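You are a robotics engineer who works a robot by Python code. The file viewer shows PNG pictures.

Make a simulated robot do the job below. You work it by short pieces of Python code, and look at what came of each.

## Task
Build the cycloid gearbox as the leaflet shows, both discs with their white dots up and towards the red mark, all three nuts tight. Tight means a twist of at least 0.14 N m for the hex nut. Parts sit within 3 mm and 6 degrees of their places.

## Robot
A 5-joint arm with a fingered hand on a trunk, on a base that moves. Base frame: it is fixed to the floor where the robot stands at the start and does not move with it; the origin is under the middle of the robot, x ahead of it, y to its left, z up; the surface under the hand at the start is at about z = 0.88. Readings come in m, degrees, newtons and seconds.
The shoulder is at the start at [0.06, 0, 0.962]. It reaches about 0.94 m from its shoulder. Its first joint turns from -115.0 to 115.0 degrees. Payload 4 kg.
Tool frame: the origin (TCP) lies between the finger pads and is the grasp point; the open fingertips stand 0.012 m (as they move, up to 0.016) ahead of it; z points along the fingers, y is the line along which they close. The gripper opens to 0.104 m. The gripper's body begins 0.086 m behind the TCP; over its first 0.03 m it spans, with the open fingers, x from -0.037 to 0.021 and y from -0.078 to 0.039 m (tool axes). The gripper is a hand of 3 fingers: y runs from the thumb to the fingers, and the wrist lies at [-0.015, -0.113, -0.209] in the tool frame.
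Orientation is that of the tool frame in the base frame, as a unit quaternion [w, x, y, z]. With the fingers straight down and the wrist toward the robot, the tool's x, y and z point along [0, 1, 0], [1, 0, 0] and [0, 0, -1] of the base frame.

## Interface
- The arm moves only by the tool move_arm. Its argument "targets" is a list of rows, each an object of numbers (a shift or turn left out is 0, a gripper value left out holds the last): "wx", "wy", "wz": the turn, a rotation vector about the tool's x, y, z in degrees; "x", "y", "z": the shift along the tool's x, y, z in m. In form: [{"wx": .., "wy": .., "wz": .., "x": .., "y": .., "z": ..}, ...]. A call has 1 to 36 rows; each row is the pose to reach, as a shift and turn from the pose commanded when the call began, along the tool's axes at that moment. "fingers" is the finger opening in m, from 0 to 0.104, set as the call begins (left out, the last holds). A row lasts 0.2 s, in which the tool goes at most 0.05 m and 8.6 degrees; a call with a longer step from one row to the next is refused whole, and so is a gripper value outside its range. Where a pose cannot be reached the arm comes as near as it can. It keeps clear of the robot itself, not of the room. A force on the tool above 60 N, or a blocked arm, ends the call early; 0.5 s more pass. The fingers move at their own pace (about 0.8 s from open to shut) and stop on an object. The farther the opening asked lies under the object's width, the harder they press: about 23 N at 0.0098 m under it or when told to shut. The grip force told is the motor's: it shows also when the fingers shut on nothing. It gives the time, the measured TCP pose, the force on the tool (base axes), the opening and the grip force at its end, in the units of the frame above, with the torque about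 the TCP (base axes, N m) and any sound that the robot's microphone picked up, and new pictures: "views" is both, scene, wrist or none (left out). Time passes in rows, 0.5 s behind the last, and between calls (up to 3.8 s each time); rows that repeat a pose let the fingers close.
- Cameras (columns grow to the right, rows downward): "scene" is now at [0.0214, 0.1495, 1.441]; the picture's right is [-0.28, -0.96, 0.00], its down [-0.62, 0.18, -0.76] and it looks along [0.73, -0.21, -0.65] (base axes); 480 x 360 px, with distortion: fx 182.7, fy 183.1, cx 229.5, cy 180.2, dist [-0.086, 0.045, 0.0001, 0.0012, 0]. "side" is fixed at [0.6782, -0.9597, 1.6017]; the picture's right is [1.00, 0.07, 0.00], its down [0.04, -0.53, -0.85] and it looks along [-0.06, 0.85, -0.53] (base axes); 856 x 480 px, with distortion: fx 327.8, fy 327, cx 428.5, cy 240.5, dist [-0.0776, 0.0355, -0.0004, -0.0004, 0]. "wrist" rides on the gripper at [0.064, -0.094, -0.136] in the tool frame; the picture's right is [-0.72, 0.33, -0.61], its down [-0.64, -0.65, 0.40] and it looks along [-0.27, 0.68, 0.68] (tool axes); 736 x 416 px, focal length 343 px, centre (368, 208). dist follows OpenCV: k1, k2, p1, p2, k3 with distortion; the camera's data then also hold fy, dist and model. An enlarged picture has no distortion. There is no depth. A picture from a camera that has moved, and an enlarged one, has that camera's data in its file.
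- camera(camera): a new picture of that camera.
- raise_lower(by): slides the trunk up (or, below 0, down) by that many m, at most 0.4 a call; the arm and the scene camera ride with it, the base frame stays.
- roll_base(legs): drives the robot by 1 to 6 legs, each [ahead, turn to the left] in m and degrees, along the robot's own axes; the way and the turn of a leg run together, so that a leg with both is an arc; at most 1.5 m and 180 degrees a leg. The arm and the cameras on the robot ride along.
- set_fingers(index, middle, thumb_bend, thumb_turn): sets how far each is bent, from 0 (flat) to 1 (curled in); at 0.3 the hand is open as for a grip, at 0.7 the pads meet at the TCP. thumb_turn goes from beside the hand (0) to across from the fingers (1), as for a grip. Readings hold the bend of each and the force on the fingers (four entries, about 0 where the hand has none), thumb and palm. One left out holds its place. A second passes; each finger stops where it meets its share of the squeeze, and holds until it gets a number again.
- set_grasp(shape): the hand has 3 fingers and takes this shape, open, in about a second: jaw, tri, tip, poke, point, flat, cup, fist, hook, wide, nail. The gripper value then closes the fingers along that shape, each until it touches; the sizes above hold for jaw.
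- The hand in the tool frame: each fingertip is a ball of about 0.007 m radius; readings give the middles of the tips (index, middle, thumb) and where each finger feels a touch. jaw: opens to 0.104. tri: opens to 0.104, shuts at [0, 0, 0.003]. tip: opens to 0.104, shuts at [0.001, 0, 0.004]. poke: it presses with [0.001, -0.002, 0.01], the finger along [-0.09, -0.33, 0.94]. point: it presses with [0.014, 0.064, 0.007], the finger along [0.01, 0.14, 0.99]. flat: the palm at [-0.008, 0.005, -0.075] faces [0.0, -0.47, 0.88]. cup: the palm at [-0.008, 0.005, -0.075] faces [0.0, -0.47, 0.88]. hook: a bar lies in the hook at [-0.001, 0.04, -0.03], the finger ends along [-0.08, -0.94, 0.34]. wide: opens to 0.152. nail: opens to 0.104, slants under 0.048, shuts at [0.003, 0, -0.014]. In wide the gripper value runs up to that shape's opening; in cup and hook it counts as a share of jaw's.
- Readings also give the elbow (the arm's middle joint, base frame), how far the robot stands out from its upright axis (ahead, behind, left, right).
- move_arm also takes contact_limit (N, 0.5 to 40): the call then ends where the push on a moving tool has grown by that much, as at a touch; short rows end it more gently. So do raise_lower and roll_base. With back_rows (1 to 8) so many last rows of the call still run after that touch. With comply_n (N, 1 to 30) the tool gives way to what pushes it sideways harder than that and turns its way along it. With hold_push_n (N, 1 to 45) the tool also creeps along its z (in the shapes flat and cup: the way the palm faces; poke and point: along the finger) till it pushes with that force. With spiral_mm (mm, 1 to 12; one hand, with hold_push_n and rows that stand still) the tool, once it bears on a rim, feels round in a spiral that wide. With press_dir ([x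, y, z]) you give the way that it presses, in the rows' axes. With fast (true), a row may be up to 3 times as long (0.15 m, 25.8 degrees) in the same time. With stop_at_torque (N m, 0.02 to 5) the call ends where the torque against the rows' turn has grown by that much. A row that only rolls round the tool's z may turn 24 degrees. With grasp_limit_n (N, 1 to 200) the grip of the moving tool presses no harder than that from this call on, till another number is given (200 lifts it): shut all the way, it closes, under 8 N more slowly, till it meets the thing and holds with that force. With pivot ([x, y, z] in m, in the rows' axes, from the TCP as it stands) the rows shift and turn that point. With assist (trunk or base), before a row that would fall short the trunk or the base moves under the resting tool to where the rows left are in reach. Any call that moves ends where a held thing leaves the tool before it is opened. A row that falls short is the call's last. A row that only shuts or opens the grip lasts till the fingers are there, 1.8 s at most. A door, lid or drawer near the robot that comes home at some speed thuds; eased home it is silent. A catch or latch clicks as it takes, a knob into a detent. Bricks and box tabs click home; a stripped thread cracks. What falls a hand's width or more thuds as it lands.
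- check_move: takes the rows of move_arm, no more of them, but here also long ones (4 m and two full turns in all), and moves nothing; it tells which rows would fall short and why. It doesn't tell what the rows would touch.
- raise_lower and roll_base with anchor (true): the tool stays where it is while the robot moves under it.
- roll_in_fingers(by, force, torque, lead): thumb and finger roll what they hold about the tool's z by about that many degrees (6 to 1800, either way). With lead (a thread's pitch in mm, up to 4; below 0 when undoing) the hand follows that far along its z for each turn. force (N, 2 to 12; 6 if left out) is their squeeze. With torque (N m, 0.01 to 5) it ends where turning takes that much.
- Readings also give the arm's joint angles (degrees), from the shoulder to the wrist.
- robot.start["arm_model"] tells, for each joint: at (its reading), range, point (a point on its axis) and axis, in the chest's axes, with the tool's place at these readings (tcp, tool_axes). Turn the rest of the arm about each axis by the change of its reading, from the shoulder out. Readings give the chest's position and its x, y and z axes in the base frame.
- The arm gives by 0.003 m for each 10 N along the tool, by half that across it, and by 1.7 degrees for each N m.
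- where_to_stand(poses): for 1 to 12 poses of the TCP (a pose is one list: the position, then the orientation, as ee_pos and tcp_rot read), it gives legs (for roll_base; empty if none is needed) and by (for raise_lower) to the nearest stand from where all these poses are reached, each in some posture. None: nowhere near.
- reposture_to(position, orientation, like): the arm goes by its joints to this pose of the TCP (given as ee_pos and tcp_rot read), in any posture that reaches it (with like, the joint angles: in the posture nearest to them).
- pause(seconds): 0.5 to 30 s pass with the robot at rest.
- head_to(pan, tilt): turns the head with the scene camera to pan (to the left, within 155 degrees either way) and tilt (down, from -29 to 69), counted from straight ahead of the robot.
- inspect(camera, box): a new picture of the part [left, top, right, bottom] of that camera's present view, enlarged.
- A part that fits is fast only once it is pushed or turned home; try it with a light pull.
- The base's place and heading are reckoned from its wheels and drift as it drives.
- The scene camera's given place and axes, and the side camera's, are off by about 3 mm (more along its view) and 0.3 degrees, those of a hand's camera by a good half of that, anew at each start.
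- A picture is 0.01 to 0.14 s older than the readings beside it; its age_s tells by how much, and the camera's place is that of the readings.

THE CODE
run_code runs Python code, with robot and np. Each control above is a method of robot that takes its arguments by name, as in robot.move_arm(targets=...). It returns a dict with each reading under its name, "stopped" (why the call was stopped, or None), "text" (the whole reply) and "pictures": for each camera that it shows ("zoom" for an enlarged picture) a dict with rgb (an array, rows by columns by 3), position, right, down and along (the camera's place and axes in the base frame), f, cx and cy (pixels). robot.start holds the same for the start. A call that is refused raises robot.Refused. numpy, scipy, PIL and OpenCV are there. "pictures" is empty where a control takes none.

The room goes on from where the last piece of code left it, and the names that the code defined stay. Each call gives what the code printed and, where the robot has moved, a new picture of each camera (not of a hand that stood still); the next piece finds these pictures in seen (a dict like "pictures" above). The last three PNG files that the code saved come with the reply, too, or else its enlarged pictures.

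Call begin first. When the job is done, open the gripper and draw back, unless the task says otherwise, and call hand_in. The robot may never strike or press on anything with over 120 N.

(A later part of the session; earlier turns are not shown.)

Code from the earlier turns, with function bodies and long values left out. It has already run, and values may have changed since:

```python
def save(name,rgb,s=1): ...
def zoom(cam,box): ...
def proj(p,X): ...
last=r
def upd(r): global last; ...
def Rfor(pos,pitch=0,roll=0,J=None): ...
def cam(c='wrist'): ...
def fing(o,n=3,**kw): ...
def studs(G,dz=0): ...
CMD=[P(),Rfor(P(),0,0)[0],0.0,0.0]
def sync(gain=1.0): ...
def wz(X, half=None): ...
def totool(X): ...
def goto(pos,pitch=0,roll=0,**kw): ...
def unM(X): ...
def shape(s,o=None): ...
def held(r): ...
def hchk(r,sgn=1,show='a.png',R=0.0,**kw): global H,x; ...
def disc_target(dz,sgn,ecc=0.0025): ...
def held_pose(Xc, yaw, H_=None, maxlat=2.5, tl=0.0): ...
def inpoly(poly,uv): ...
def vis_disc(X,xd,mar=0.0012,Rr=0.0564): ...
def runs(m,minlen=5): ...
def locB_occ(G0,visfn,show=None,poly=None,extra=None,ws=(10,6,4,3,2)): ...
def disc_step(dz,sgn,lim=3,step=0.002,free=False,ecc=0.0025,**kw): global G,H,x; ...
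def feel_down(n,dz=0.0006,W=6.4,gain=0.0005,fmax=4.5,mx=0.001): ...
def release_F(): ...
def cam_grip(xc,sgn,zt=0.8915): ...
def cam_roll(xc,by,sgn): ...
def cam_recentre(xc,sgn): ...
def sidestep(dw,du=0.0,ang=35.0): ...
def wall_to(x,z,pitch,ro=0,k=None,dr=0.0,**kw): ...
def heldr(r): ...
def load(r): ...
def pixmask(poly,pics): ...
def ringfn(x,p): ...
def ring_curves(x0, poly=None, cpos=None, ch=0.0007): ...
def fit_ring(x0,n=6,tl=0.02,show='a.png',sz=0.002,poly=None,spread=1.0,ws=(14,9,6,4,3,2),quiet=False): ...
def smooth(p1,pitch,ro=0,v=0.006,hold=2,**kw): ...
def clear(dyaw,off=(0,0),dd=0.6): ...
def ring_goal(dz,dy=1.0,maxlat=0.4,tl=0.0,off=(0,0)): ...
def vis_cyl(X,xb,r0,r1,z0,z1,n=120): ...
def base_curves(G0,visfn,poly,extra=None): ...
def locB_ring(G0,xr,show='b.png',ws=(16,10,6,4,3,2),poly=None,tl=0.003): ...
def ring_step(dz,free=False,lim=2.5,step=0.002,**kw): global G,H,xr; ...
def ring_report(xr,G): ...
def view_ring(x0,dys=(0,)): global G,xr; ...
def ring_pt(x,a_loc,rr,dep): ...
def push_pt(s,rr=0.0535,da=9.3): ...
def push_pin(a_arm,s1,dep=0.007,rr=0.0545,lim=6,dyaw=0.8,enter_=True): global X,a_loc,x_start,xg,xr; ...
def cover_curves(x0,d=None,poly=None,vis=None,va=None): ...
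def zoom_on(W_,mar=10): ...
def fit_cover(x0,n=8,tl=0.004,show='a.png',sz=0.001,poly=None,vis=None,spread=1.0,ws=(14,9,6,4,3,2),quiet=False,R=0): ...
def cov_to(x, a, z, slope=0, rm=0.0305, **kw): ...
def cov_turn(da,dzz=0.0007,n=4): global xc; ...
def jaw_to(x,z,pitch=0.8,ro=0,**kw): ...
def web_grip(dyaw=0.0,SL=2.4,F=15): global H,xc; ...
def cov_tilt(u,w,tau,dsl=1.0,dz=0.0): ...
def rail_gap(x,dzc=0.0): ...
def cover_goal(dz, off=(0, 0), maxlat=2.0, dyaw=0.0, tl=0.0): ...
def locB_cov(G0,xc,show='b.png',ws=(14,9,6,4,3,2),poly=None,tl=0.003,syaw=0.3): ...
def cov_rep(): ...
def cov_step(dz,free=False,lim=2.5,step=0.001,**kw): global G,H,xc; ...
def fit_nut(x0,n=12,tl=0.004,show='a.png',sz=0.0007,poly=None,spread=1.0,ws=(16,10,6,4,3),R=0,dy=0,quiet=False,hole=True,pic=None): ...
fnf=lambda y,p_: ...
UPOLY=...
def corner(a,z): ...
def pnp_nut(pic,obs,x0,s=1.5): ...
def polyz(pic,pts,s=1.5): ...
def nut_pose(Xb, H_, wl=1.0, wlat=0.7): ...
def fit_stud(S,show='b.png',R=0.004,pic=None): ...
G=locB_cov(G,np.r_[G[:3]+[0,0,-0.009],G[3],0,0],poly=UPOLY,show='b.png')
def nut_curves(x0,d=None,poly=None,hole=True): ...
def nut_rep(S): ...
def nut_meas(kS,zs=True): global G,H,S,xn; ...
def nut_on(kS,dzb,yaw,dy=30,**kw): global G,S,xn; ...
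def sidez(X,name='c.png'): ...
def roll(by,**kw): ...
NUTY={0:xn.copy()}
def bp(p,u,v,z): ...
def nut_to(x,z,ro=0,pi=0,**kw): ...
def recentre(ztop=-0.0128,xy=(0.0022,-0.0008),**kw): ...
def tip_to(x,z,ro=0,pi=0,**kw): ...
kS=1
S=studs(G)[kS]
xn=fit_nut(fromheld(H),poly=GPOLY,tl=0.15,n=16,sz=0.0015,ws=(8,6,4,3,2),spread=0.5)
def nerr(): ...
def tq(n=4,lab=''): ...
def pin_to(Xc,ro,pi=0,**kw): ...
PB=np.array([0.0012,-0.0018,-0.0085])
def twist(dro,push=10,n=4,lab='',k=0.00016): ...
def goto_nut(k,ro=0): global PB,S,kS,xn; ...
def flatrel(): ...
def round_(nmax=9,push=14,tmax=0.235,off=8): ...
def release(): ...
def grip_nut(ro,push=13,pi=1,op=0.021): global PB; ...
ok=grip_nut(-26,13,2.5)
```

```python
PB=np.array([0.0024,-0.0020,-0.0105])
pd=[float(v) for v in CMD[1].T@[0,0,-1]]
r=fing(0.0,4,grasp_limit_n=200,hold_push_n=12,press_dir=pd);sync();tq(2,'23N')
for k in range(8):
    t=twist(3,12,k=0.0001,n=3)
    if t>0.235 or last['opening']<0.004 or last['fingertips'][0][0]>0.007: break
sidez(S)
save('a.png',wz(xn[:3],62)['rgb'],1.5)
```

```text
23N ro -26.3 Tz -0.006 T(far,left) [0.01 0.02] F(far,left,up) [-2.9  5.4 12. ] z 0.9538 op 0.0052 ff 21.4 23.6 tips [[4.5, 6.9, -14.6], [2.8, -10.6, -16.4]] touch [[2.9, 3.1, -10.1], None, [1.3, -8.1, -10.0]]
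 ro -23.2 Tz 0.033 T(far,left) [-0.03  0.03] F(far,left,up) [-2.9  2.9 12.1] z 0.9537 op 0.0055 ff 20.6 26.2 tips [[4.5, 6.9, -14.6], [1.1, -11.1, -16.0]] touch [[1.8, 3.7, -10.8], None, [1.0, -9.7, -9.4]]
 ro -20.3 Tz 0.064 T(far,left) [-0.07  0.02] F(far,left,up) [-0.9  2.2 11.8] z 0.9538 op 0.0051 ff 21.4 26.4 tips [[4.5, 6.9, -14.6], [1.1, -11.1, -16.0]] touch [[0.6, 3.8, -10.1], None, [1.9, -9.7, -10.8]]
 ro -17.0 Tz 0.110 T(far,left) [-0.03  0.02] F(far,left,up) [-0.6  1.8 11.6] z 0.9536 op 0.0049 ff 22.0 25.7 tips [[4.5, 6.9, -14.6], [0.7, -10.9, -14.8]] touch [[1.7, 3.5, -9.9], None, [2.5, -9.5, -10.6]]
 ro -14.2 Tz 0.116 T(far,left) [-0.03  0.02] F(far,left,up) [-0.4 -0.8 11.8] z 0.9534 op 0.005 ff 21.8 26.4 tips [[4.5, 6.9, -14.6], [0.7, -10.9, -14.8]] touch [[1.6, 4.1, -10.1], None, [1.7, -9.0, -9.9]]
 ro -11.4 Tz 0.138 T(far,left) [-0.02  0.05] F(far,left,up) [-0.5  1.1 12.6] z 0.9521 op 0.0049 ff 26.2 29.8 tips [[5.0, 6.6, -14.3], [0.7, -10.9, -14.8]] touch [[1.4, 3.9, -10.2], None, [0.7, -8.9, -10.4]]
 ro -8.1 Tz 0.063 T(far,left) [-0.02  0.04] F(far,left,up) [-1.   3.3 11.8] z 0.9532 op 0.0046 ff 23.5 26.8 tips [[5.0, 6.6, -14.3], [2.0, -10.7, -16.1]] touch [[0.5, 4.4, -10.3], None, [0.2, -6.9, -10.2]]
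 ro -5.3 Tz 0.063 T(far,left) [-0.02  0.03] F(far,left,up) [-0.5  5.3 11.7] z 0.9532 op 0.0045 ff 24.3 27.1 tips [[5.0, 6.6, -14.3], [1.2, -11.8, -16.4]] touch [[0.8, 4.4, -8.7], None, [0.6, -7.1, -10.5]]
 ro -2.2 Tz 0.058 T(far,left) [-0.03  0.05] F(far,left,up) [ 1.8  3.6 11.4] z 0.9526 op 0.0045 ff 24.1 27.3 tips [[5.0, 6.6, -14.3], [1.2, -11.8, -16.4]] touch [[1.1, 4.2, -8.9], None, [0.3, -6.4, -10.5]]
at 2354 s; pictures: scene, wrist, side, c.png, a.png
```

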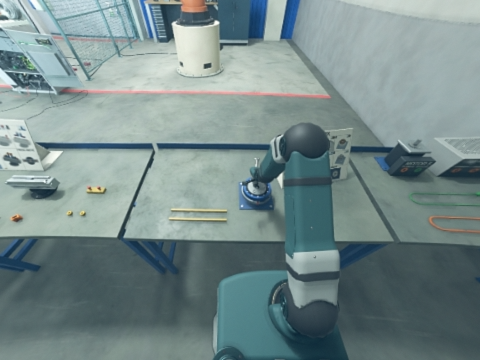

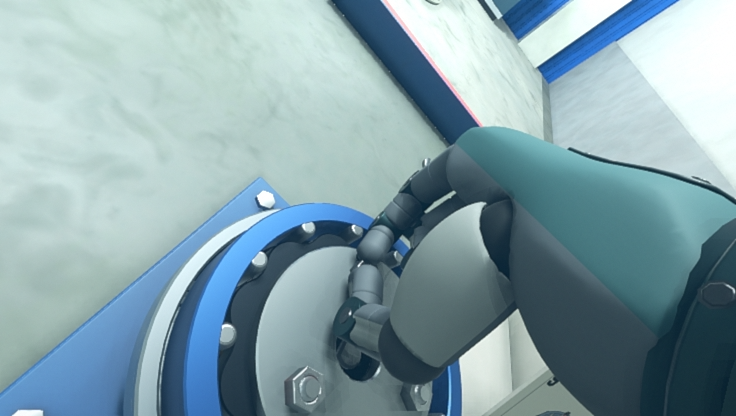

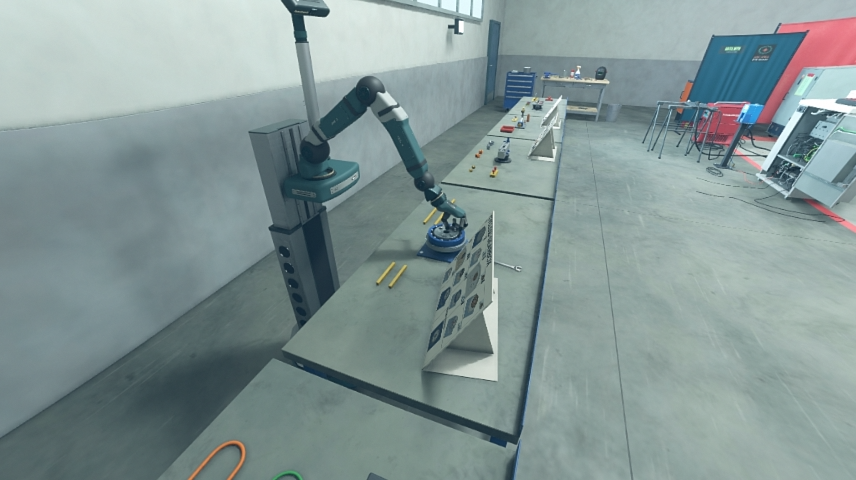

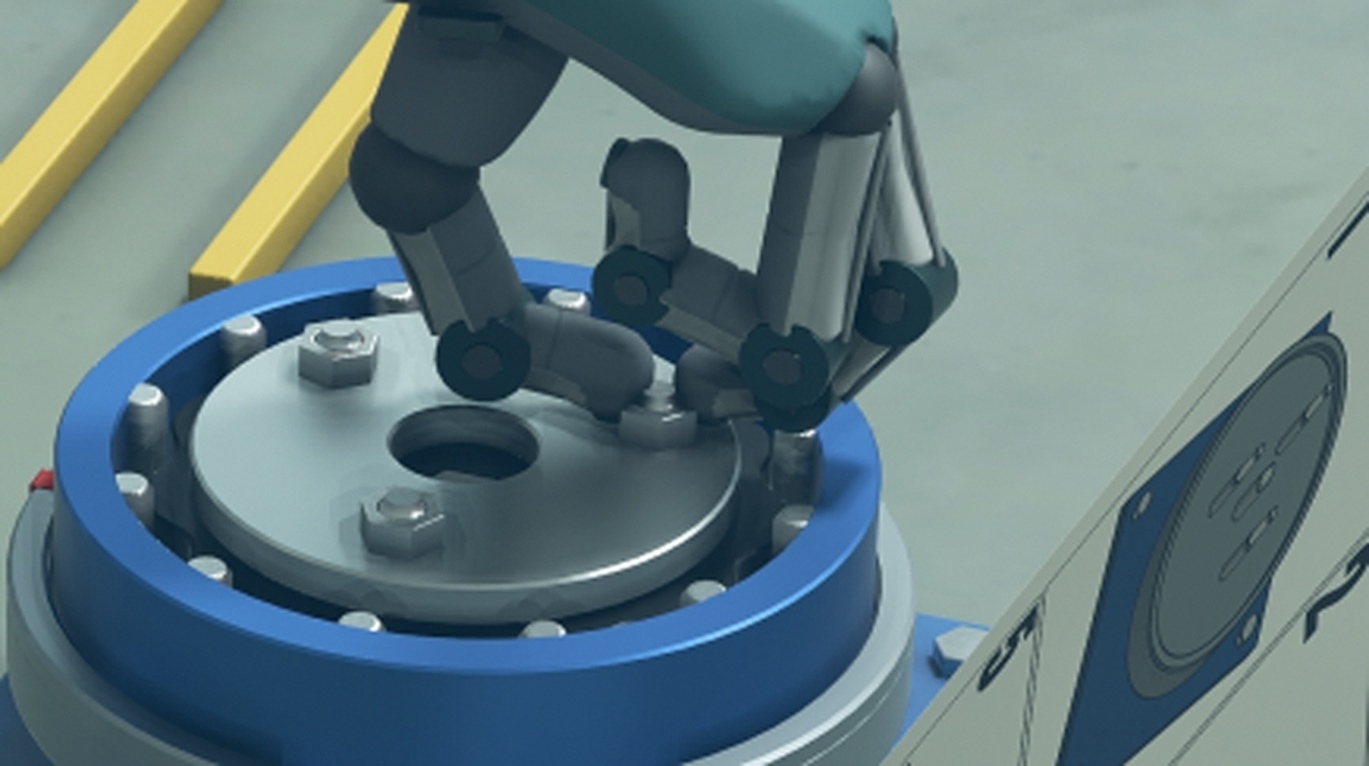

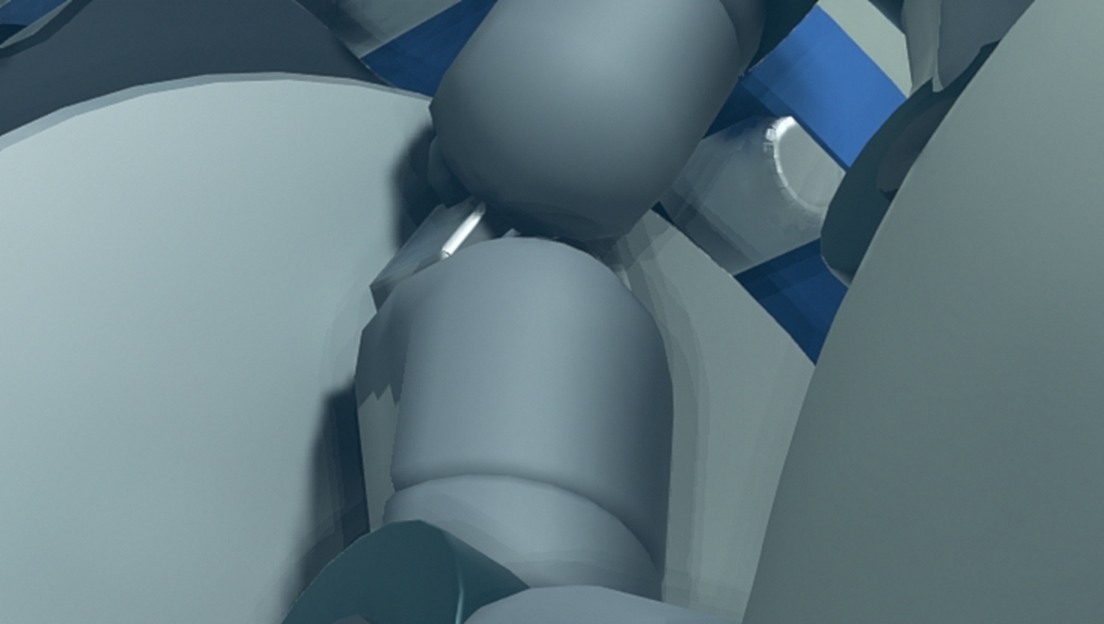

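```python
release()
nut_on(kS,-0.0080,Rfor(S)[1]+18,dy=20,sz=0.001)
r=upd(robot.pause(seconds=10))
nut_on(kS,-0.0080,xn[3],dy=0,sz=0.001)
x3=fit_nut(np.r_[studs(G)[1]+[0,0,-0.0012],NUTY[1][3],0,0],poly=UPOLY,hole=False,dy=10,show='c.png')
```

```text
!! short: [] [-0.001  -0.0009 -0.0065]
open ro -2.0 Tz -0.009 T(far,left) [-0.06  0.02] F(far,left,up) [ 0.2  0.1 -0.1] z 0.9544 op 0.0215 ff 0.0 0.0 tips [[1.6, 18.5, -14.5], [1.5, -17.6, -15.4]] touch []
base [ 0.5989  0.1974  0.9658 16.097 ] tilt [ 0.2  -0.01] q 0.89
nut [0.6313 0.2072 0.9644] flat rel 17.7 tilt(lat,lon) [ 0.  -0.1] tool [  0.35  -1.1  -10.16] q 0.92
   nut bottom - stud top (far,left,up) [-0.3   0.34 -8.19] hand [ 2.6 -2. ]
base [ 0.599   0.1974  0.9658 16.1972] tilt [ 0.26 -0.03] q 0.90
nut [0.6314 0.2072 0.9645] flat rel 17.7 tilt(lat,lon) [ 0.  -0.1] tool [  0.37  -1.05 -10.23] q 0.93
   nut bottom - stud top (far,left,up) [-0.37  0.34 -8.14] hand [ 2.6 -2. ]
nut [0.5748 0.2215 0.9641] flat rel 5.6 tilt(lat,lon) [-0.1 -0. ] tool [  5.76 -59.13 -12.68] q 0.97
at 2367 s; pictures: scene, wrist, side, b.png, a.png, c.png
```

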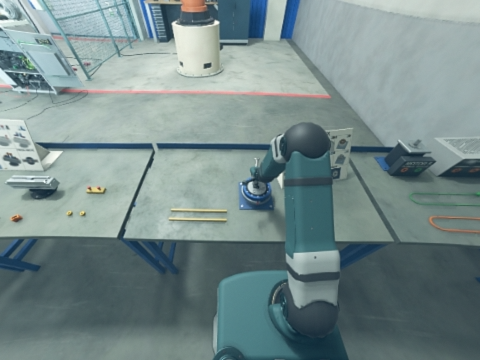

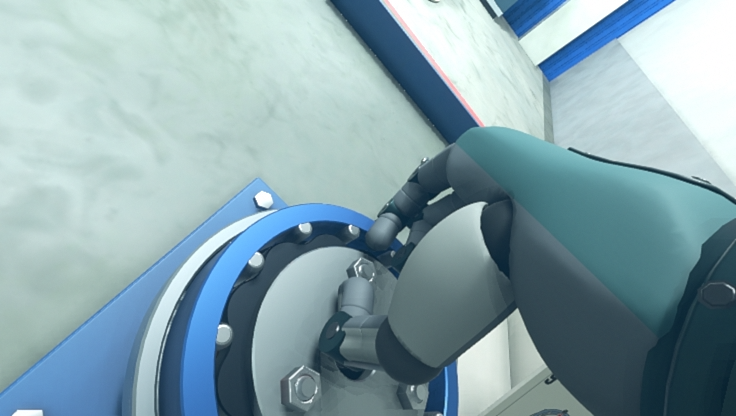

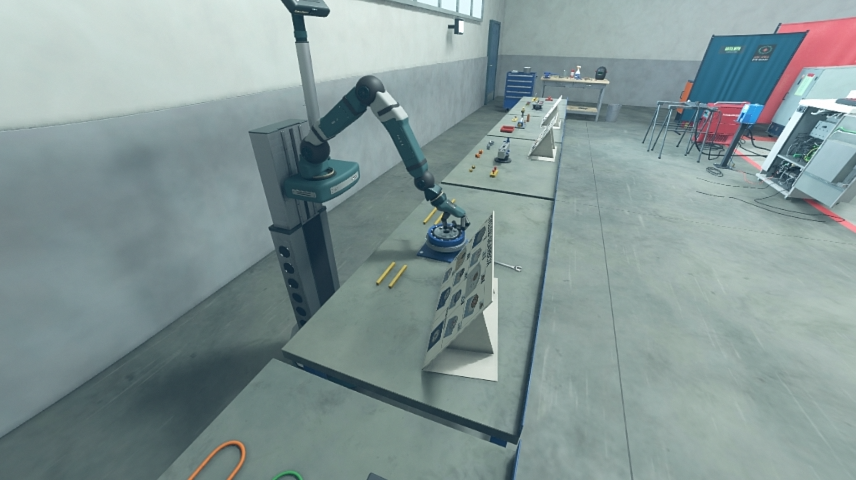

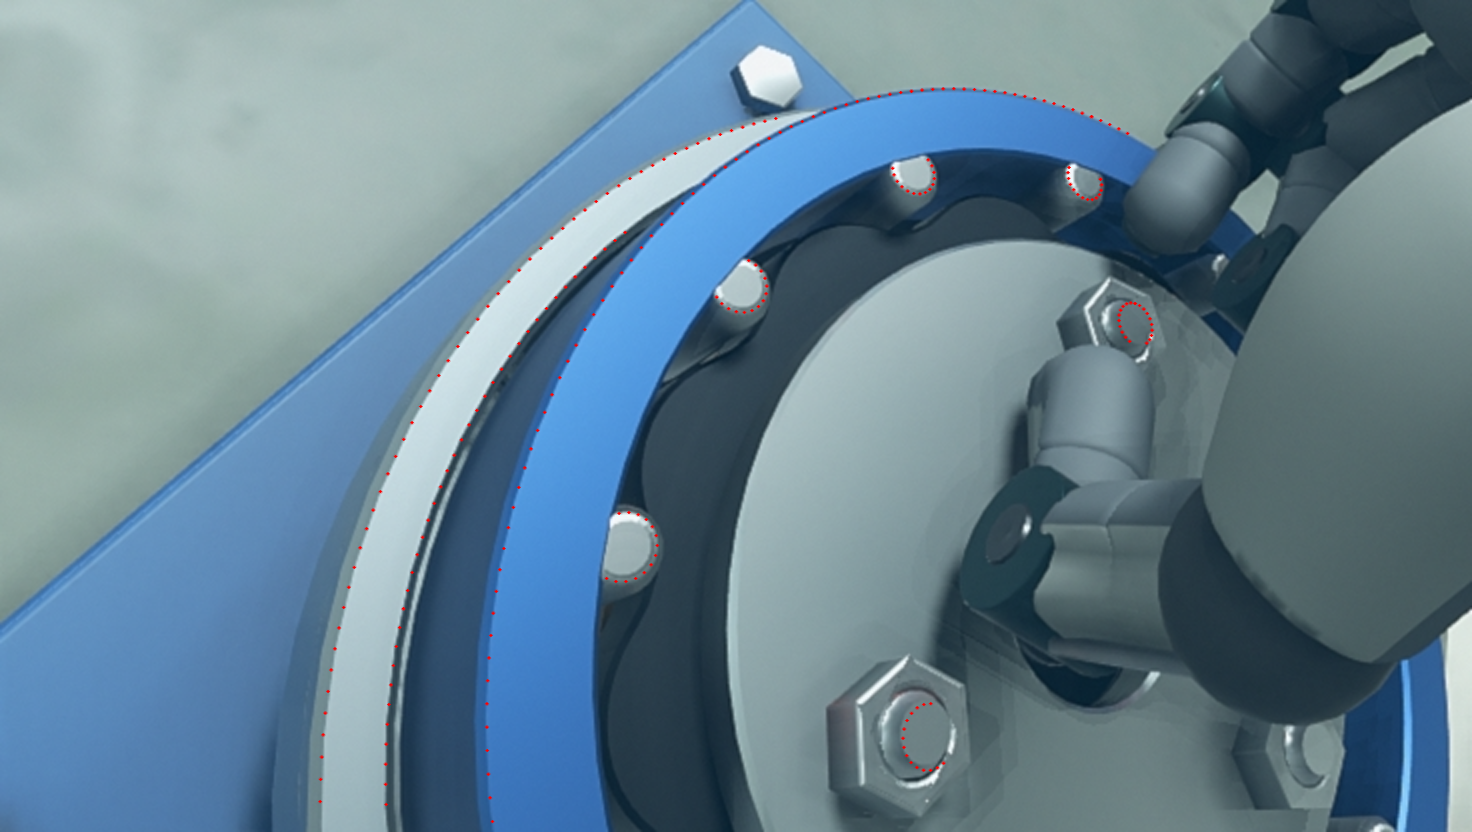

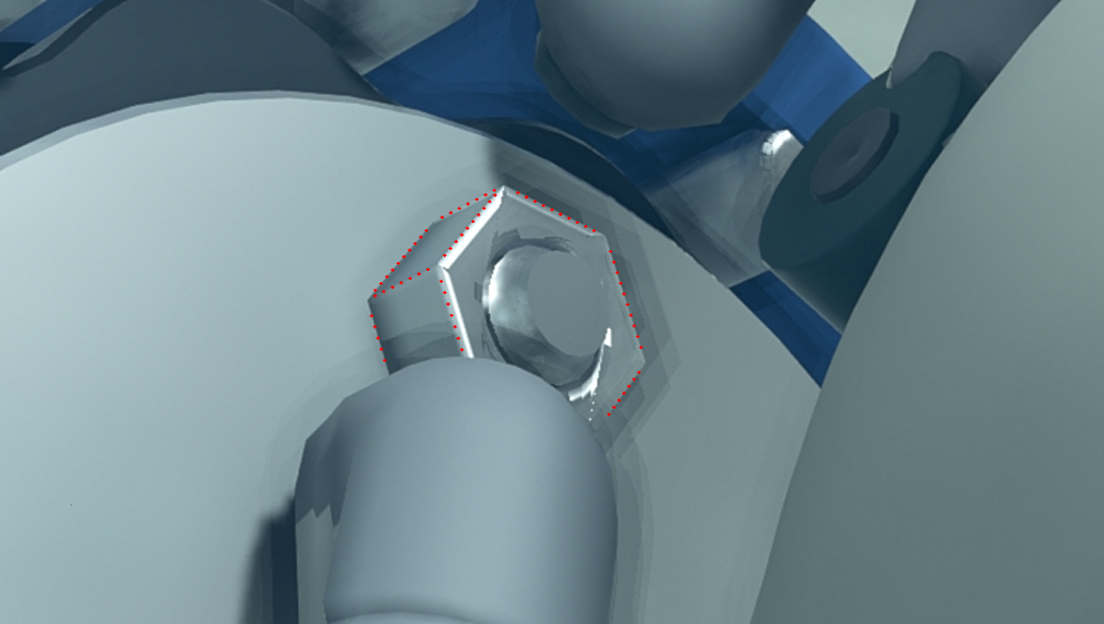

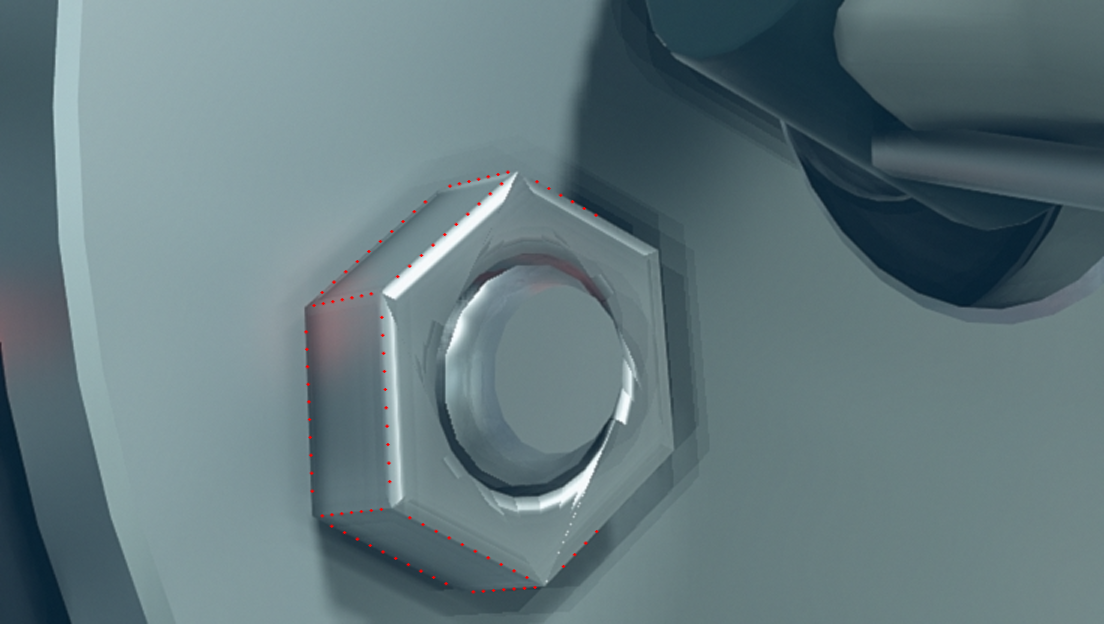

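```python
def grip_nut(ro,push=16,pi=1,op=0.021,p0=8):
    global PB
    PB=np.array([0.0024,-0.0012,-0.0125])
    r=pin_to(np.r_[xn[:2],xn[2]+0.004],ro,pi,step=0.002,astep=3,hold=2,contact_limit=3,fingers=op)
    nut_on(kS,-0.0080,xn[3],dy=0,sz=0.001)
    r=pin_to(np.r_[xn[:2],xn[2]+0.002],ro,pi,step=0.002,hold=1,contact_limit=3)
    r=pin_to(np.r_[xn[:2],xn[2]-0.003],ro,pi,step=0.0005,contact_limit=1.5);tq(2,'down')
    nut_on(kS,-0.0080,xn[3],dy=0,sz=0.001)
    pd=[float(v) for v in CMD[1].T@[0,0,-1]]
    r=fing(0.0,7,grasp_limit_n=6,hold_push_n=p0,press_dir=pd);sync();tq(2,'6N')
    if last['opening']<0.007: return False
    PB=np.array([0.0022,-0.0018,-0.0115])
    twist(0,push,n=1,k=0.0001,lab='push')
    r=fing(0.0,5,grasp_limit_n=200,hold_push_n=push,press_dir=pd);sync();tq(2,'23N')
    return last['opening']>0.0065
ok=grip_nut(-8,16,0.5);print(ok)
sidez(S)
save('a.png',wz(xn[:3],62)['rgb'],1.5)
```

```text
base [ 0.5993  0.1973  0.9651 16.003 ] tilt [0.12 0.15] q 0.87
nut [0.6313 0.207  0.964 ] flat rel 17.7 tilt(lat,lon) [-0.  -0.1] tool [ 2.53 -1.27 -8.01] q 0.93
   nut bottom - stud top (far,left,up) [-0.66  0.13 -7.94] hand [ 0.5 -8. ]
down ro -8.0 Tz -0.013 T(far,left) [ 0.02 -0.  ] F(far,left,up) [-1.1  0.4  1.8] z 0.9510 op 0.0215 ff 0.1 0.2 tips [[1.6, 18.5, -14.5], [1.5, -17.6, -15.4]] touch []
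base [ 0.6     0.1973  0.9634 16.2344] tilt [0.28 0.  ] q 0.90
nut [0.6324 0.2071 0.9621] flat rel 17.8 tilt(lat,lon) [-0.  -0.1] tool [  2.47  -0.13 -13.6 ] q 0.92
   nut bottom - stud top (far,left,up) [-0.31  0.3  -8.15] hand [ 0.5 -8. ]
6N ro -7.4 Tz -0.056 T(far,left) [0.1  0.08] F(far,left,up) [-3.3 -3.2  9.9] z 0.9535 op 0.0049 ff 6.7 2.1 tips [[2.2, 7.7, -13.2], [3.0, -12.9, -16.2]] touch [[-0.2, 2.6, -6.9], None, [2.0, -8.3, -8.9]]
False
at 2375 s; pictures: scene, wrist, side, b.png, c.png, a.png
```

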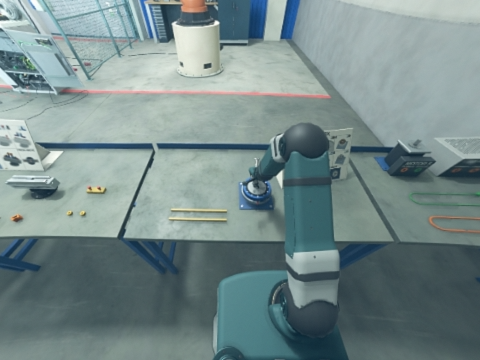

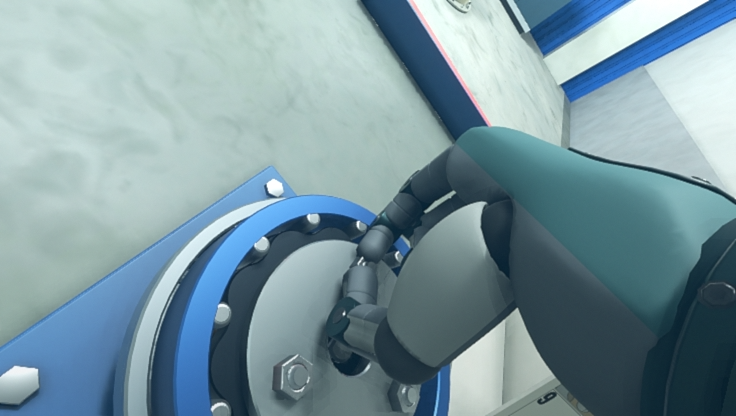

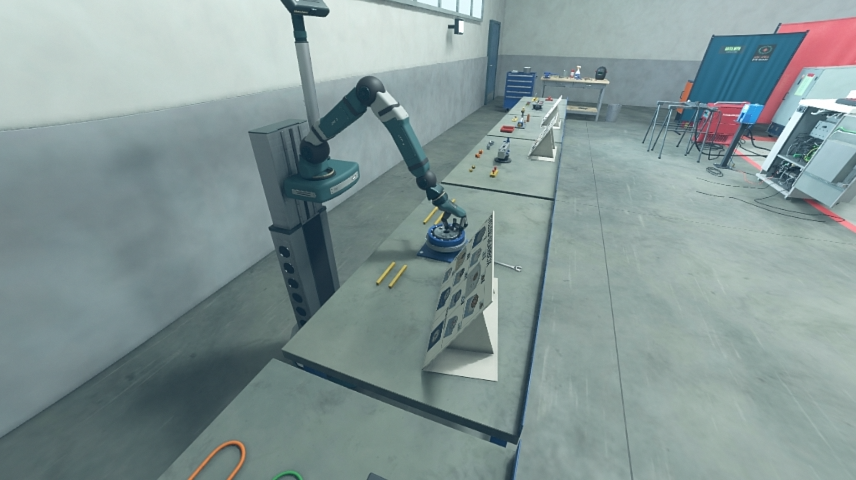

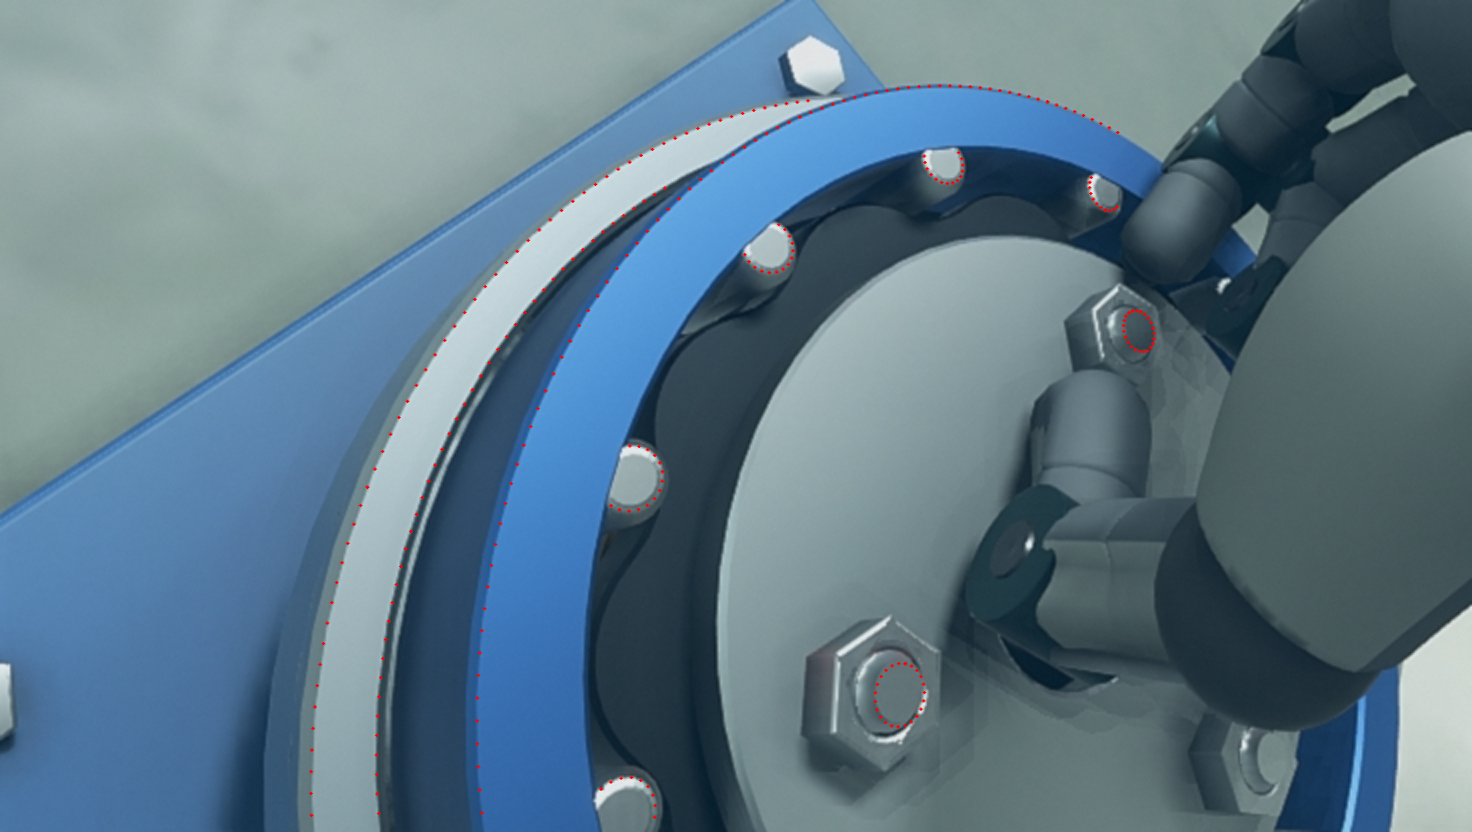

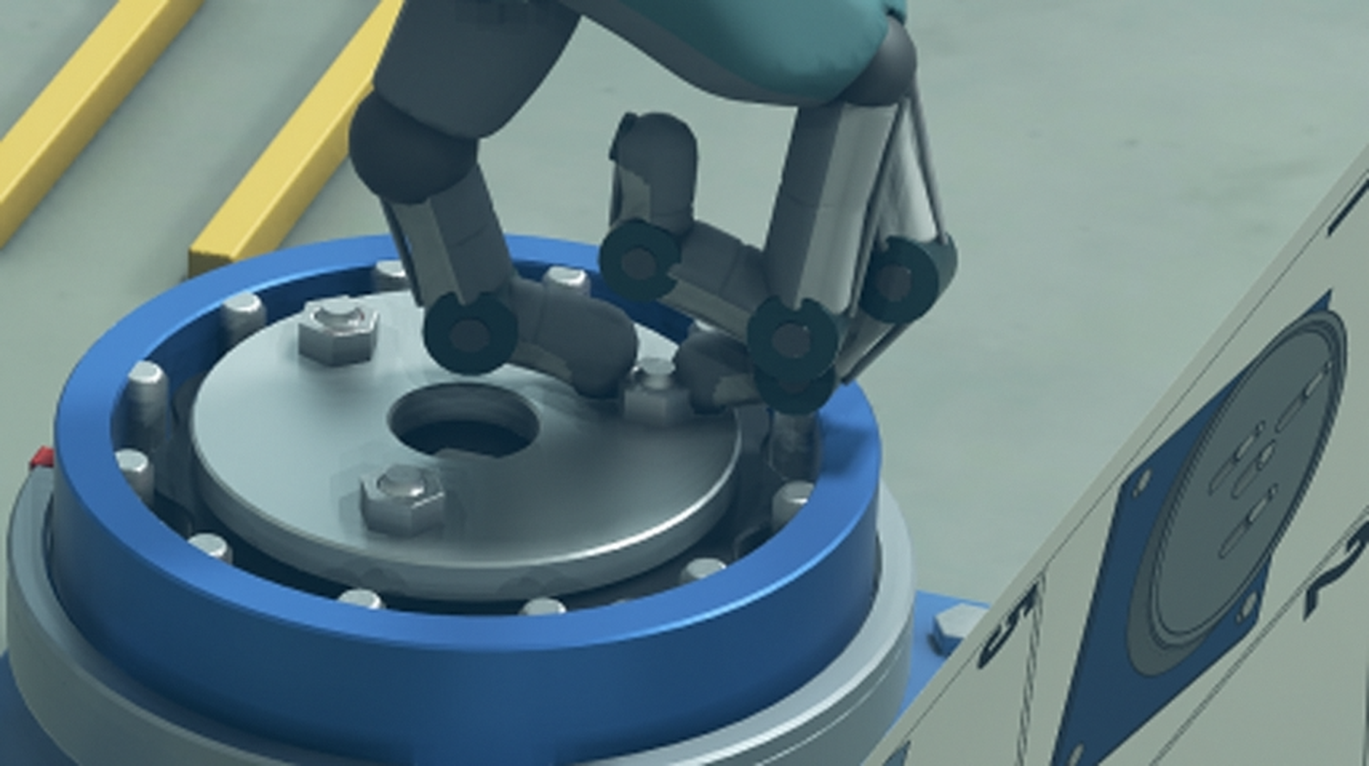

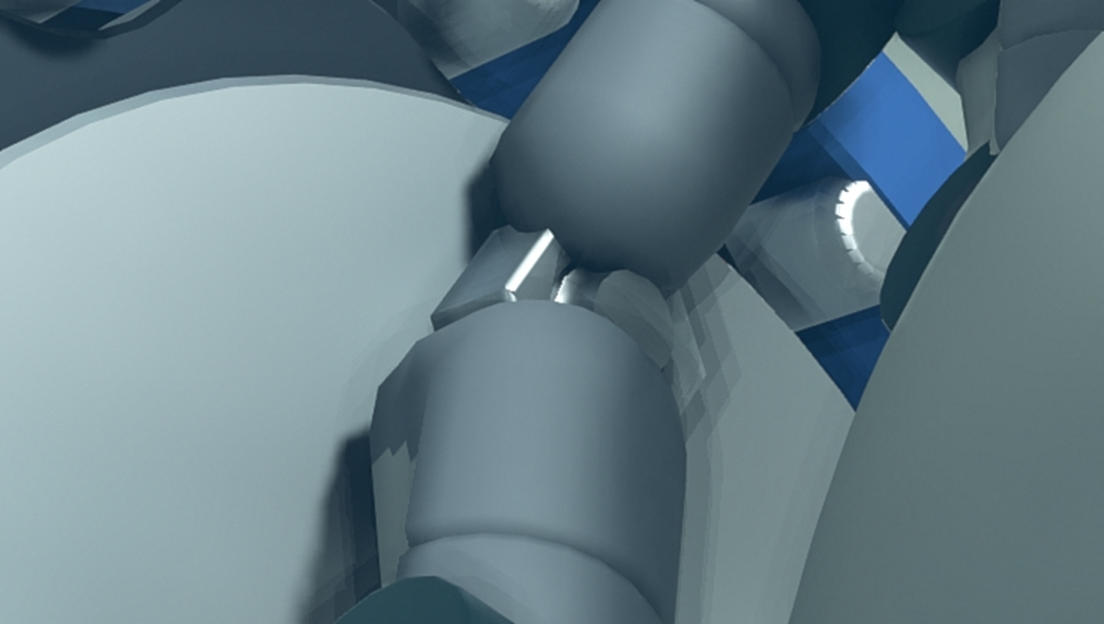

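```python
G0=G.copy()
G1=locB_cov(G,np.r_[G[:3]+[0,0,-0.009],G[3],0,0],poly=UPOLY,show='b.png',ws=(14,9,6,4,3,2));G1[3]=G[3]
print('nut top in tool',(totool(studs(G1)[0]+[0,0,-0.0012])*1e3).round(1))
for k in range(4): tq(1)
print(last['text'])
ps=cam('side');u,v=proj(ps,unM(S))[0];save('c.png',zoom('side',[round(u-16),round(v-9),round(u+16),round(v+9)])['rgb'],1.6)
```

```text
base [ 0.599   0.1956  0.9663 15.9554] tilt [ 0.17 -0.12] q 0.87
nut top in tool [  0.1   0.4 -12.2]
 ro -7.4 Tz -0.040 T(far,left) [-0.01 -0.05] F(far,left,up) [-2.6 -0.8 10.3] z 0.9534 op 0.0049 ff 3.4 0.1 tips [[2.2, 7.7, -13.2], [3.0, -12.9, -16.2]] touch [[0.7, 2.5, -6.7], None, None]
 ro -7.4 Tz -0.070 T(far,left) [0.27 0.06] F(far,left,up) [-3.1  0.2 11.3] z 0.9535 op 0.0049 ff 6.9 1.9 tips [[2.2, 7.7, -13.2], [3.0, -12.9, -16.2]] touch [[0.6, 3.7, -6.8], None, [1.8, -7.9, -9.1]]
 ro -7.4 Tz 0.012 T(far,left) [-0.02 -0.02] F(far,left,up) [-2.4 -0.1 10.7] z 0.9534 op 0.0049 ff 3.4 0.1 tips [[2.2, 7.7, -13.2], [2.6, -11.8, -16.4]] touch [[0.5, 2.8, -7.2], None, None]
 ro -7.4 Tz -0.077 T(far,left) [0.31 0.14] F(far,left,up) [-2.1 -0.3 10.4] z 0.9533 op 0.005 ff 6.9 1.9 tips [[2.2, 7.7, -13.2], [2.9, -13.6, -15.7]] touch [[0.4, 2.7, -7.8], None, [1.9, -8.3, -8.8]]
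clock: 2377.2
ee_pos: [0.6322, 0.2061, 0.9533]
tcp_rot: [0.029, 0.732, 0.68, -0.028]
wrist_force: [-12.7, 0.1, 23.4]
mean force: [-2.12, 0.1, 10.44]
torque: [0.36, 0.06, -0.07]
opening: 0.005
grasp_force: 5.5
shape: nail
bend: [0.75, 1.0, 0.5, 1.0]
finger forces: [6.9, 0.0, 0.0, 0.0, 1.9, 0.0]
fingertips: [[0.0022, 0.0077, -0.0132], [-0.009, -0.0023, -0.0582], [0.0029, -0.0136, -0.0157]]
touch: [[0.0004, 0.0027, -0.0078], -, [0.0019, -0.0083, -0.0088]]
joint angles: [-2.9, 43.9, 0.0, 108.4, 0.0, -9.7, -7.5]
elbow: [0.3212, 0.2496, 1.4601]
trunk travel left (down, up): [-0.752, 0.238]
robot x, y, heading: [0.0067, 0.3116, -13.4]
stands out: [0.683, 0.286, 0.326, 0.326]
chest position: [0.0064, 0.3105, 1.2396]
chest axes: [[0.9737, -0.2277, 0.001], [0.2277, 0.9737, 0.0], [-0.001, 0.0002, 1.0]]
head pan, tilt: [0.0, 49.9]
at 2377 s; pictures: scene, wrist, side, b.png, c.png
```

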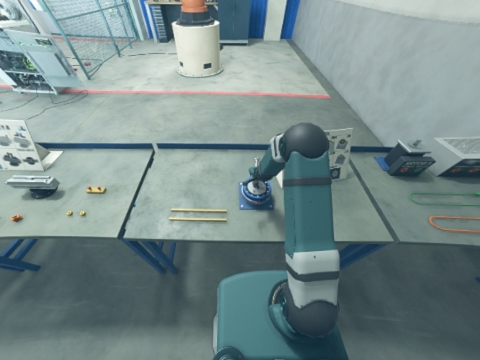

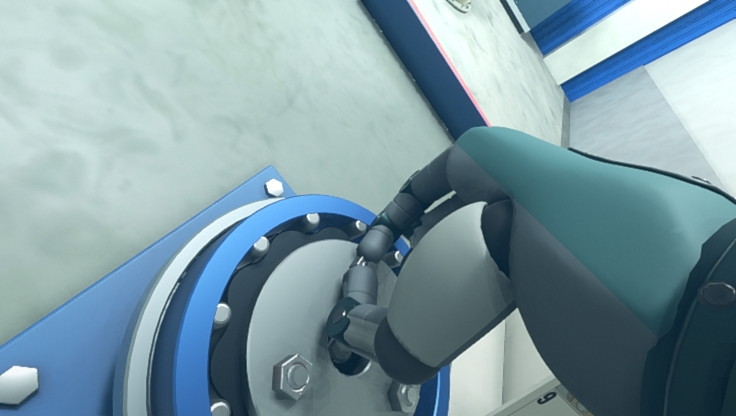

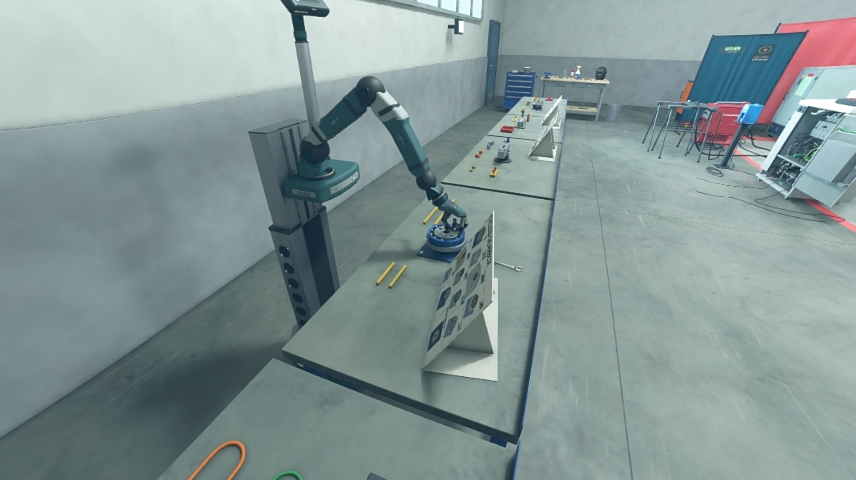

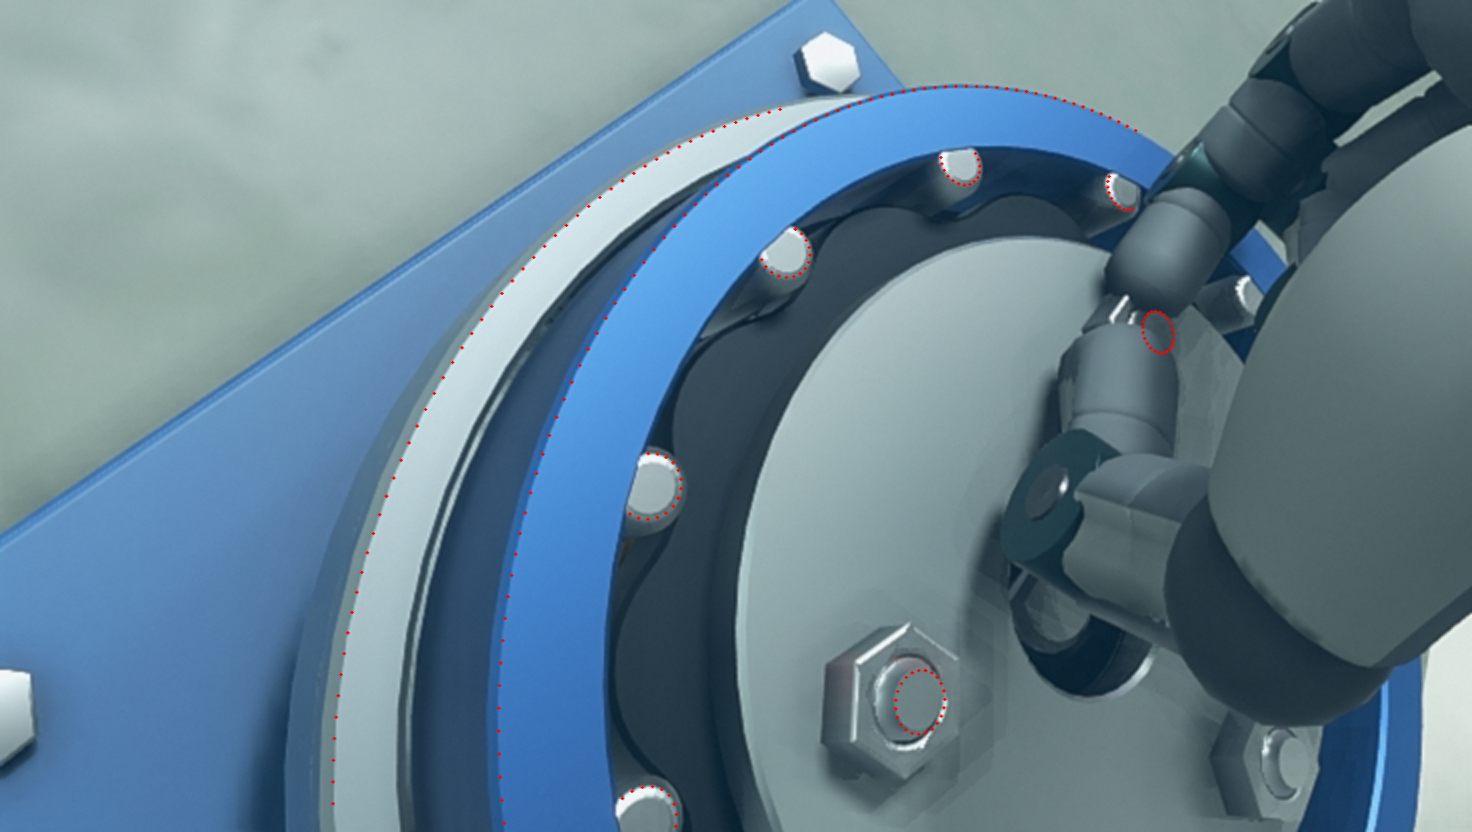

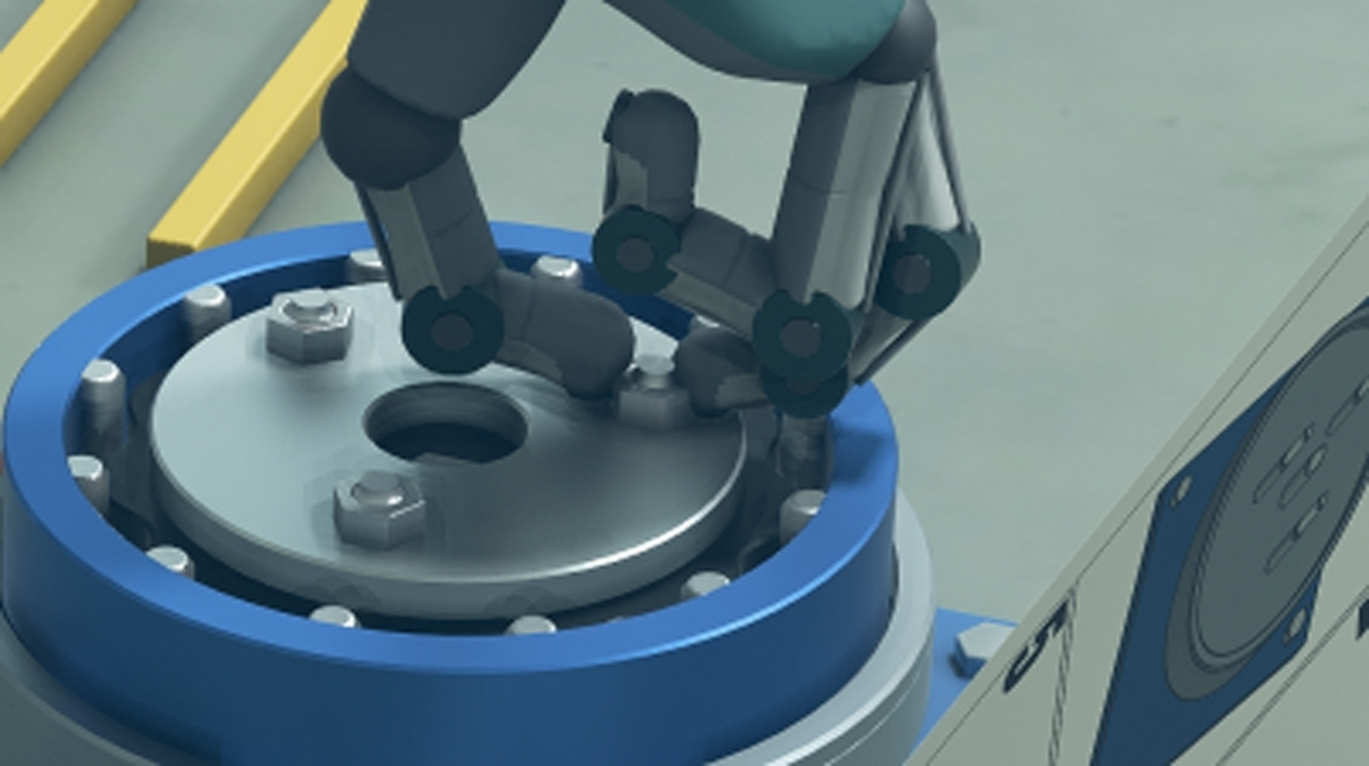

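```python
release()
nut_on(kS,-0.0080,xn[3],dy=20,sz=0.001)
PB=np.array([0.0024,-0.0012,-0.0125])
r=pin_to(np.r_[xn[:2],xn[2]+0.003],-8,0.5,step=0.002,astep=3,hold=2,contact_limit=3)
nut_on(kS,-0.0080,xn[3],dy=0,sz=0.001)
r=pin_to(np.r_[xn[:2],xn[2]+0.0008],-8,0.5,step=0.0007,hold=3,contact_limit=1.5);tq(1,'down')
nut_on(kS,-0.0080,xn[3],dy=0,sz=0.001)
def hh():
    G1=locB_cov(G,np.r_[G[:3]+[0,0,-0.009],G[3],0,0],poly=UPOLY,show=None,ws=(14,9,6,4,3,2));G1[3]=G[3]
    t=totool(studs(G1)[kS]+[0,0,-0.0012])*1e3;print('   nut top in tool',t.round(1));return t
hh()
r=fing(0.0,8,grasp_limit_n=4);tq(2,'4N');hh()
sidez(S)
save('a.png',wz(xn[:3],62)['rgb'],1.5)
```

```text
open ro -7.9 Tz 0.040 T(far,left) [-0.02 -0.  ] F(far,left,up) [-0.2  0.2 -0.2] z 0.9576 op 0.0212 ff 0.0 0.1 tips [[2.1, 16.6, -14.0], [2.0, -19.5, -14.4]] touch []
base [ 0.5986  0.1972  0.9664 16.1463] tilt [ 0.12 -0.06] q 0.88
nut [0.6302 0.207  0.9653] flat rel 27.0 tilt(lat,lon) [ 0. -0.] tool [ 4.14 -0.58 -8.4 ] q 0.84
   nut bottom - stud top (far,left,up) [-1.13  0.19 -7.89] hand [ 0.5 -7.9]
base [ 0.5977  0.1966  0.9661 16.0838] tilt [ 0.09 -0.07] q 0.86
nut [0.6295 0.2066 0.965 ] flat rel 27.1 tilt(lat,lon) [-0. -0.] tool [ 2.24 -1.92 -9.17] q 0.85
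   nut bottom - stud top (far,left,up) [-0.93  0.44 -7.9 ] hand [ 0.5 -8. ]
down ro -8.0 Tz -0.010 T(far,left) [0.01 0.  ] F(far,left,up) [-0.2  0.4  0.1] z 0.9530 op 0.0212 ff 0.1 0.0 tips [[2.1, 16.6, -14.0], [2.0, -19.5, -14.4]] touch []
base [ 0.598   0.1966  0.9668 16.2365] tilt [ 0.13 -0.12] q 0.89
nut [0.6297 0.2064 0.9657] flat rel 27.1 tilt(lat,lon) [0. 0.] tool [  2.3   -0.97 -12.37] q 0.82
   nut bottom - stud top (far,left,up) [-1.    0.3  -7.94] hand [ 0.5 -8. ]
base [ 0.5979  0.1966  0.967  16.2288] tilt [ 0.12 -0.09] q 0.89
   nut top in tool [  1.9  -0.  -12.4]
4N ro -8.0 Tz 0.003 T(far,left) [-0.01 -0.01] F(far,left,up) [-0.1 -0.9  0.6] z 0.9531 op 0.0093 ff 4.1 4.3 tips [[2.9, 10.4, -13.2], [3.4, -13.8, -14.9]] touch [[1.4, 5.9, -7.9], None, [2.8, -7.2, -10.5]]
base [ 0.5982  0.1965  0.9666 16.1766] tilt [ 0.05 -0.06] q 0.86
   nut top in tool [  1.9   0.2 -12. ]
at 2386 s; pictures: scene, wrist, side, b.png, c.png, a.png
```

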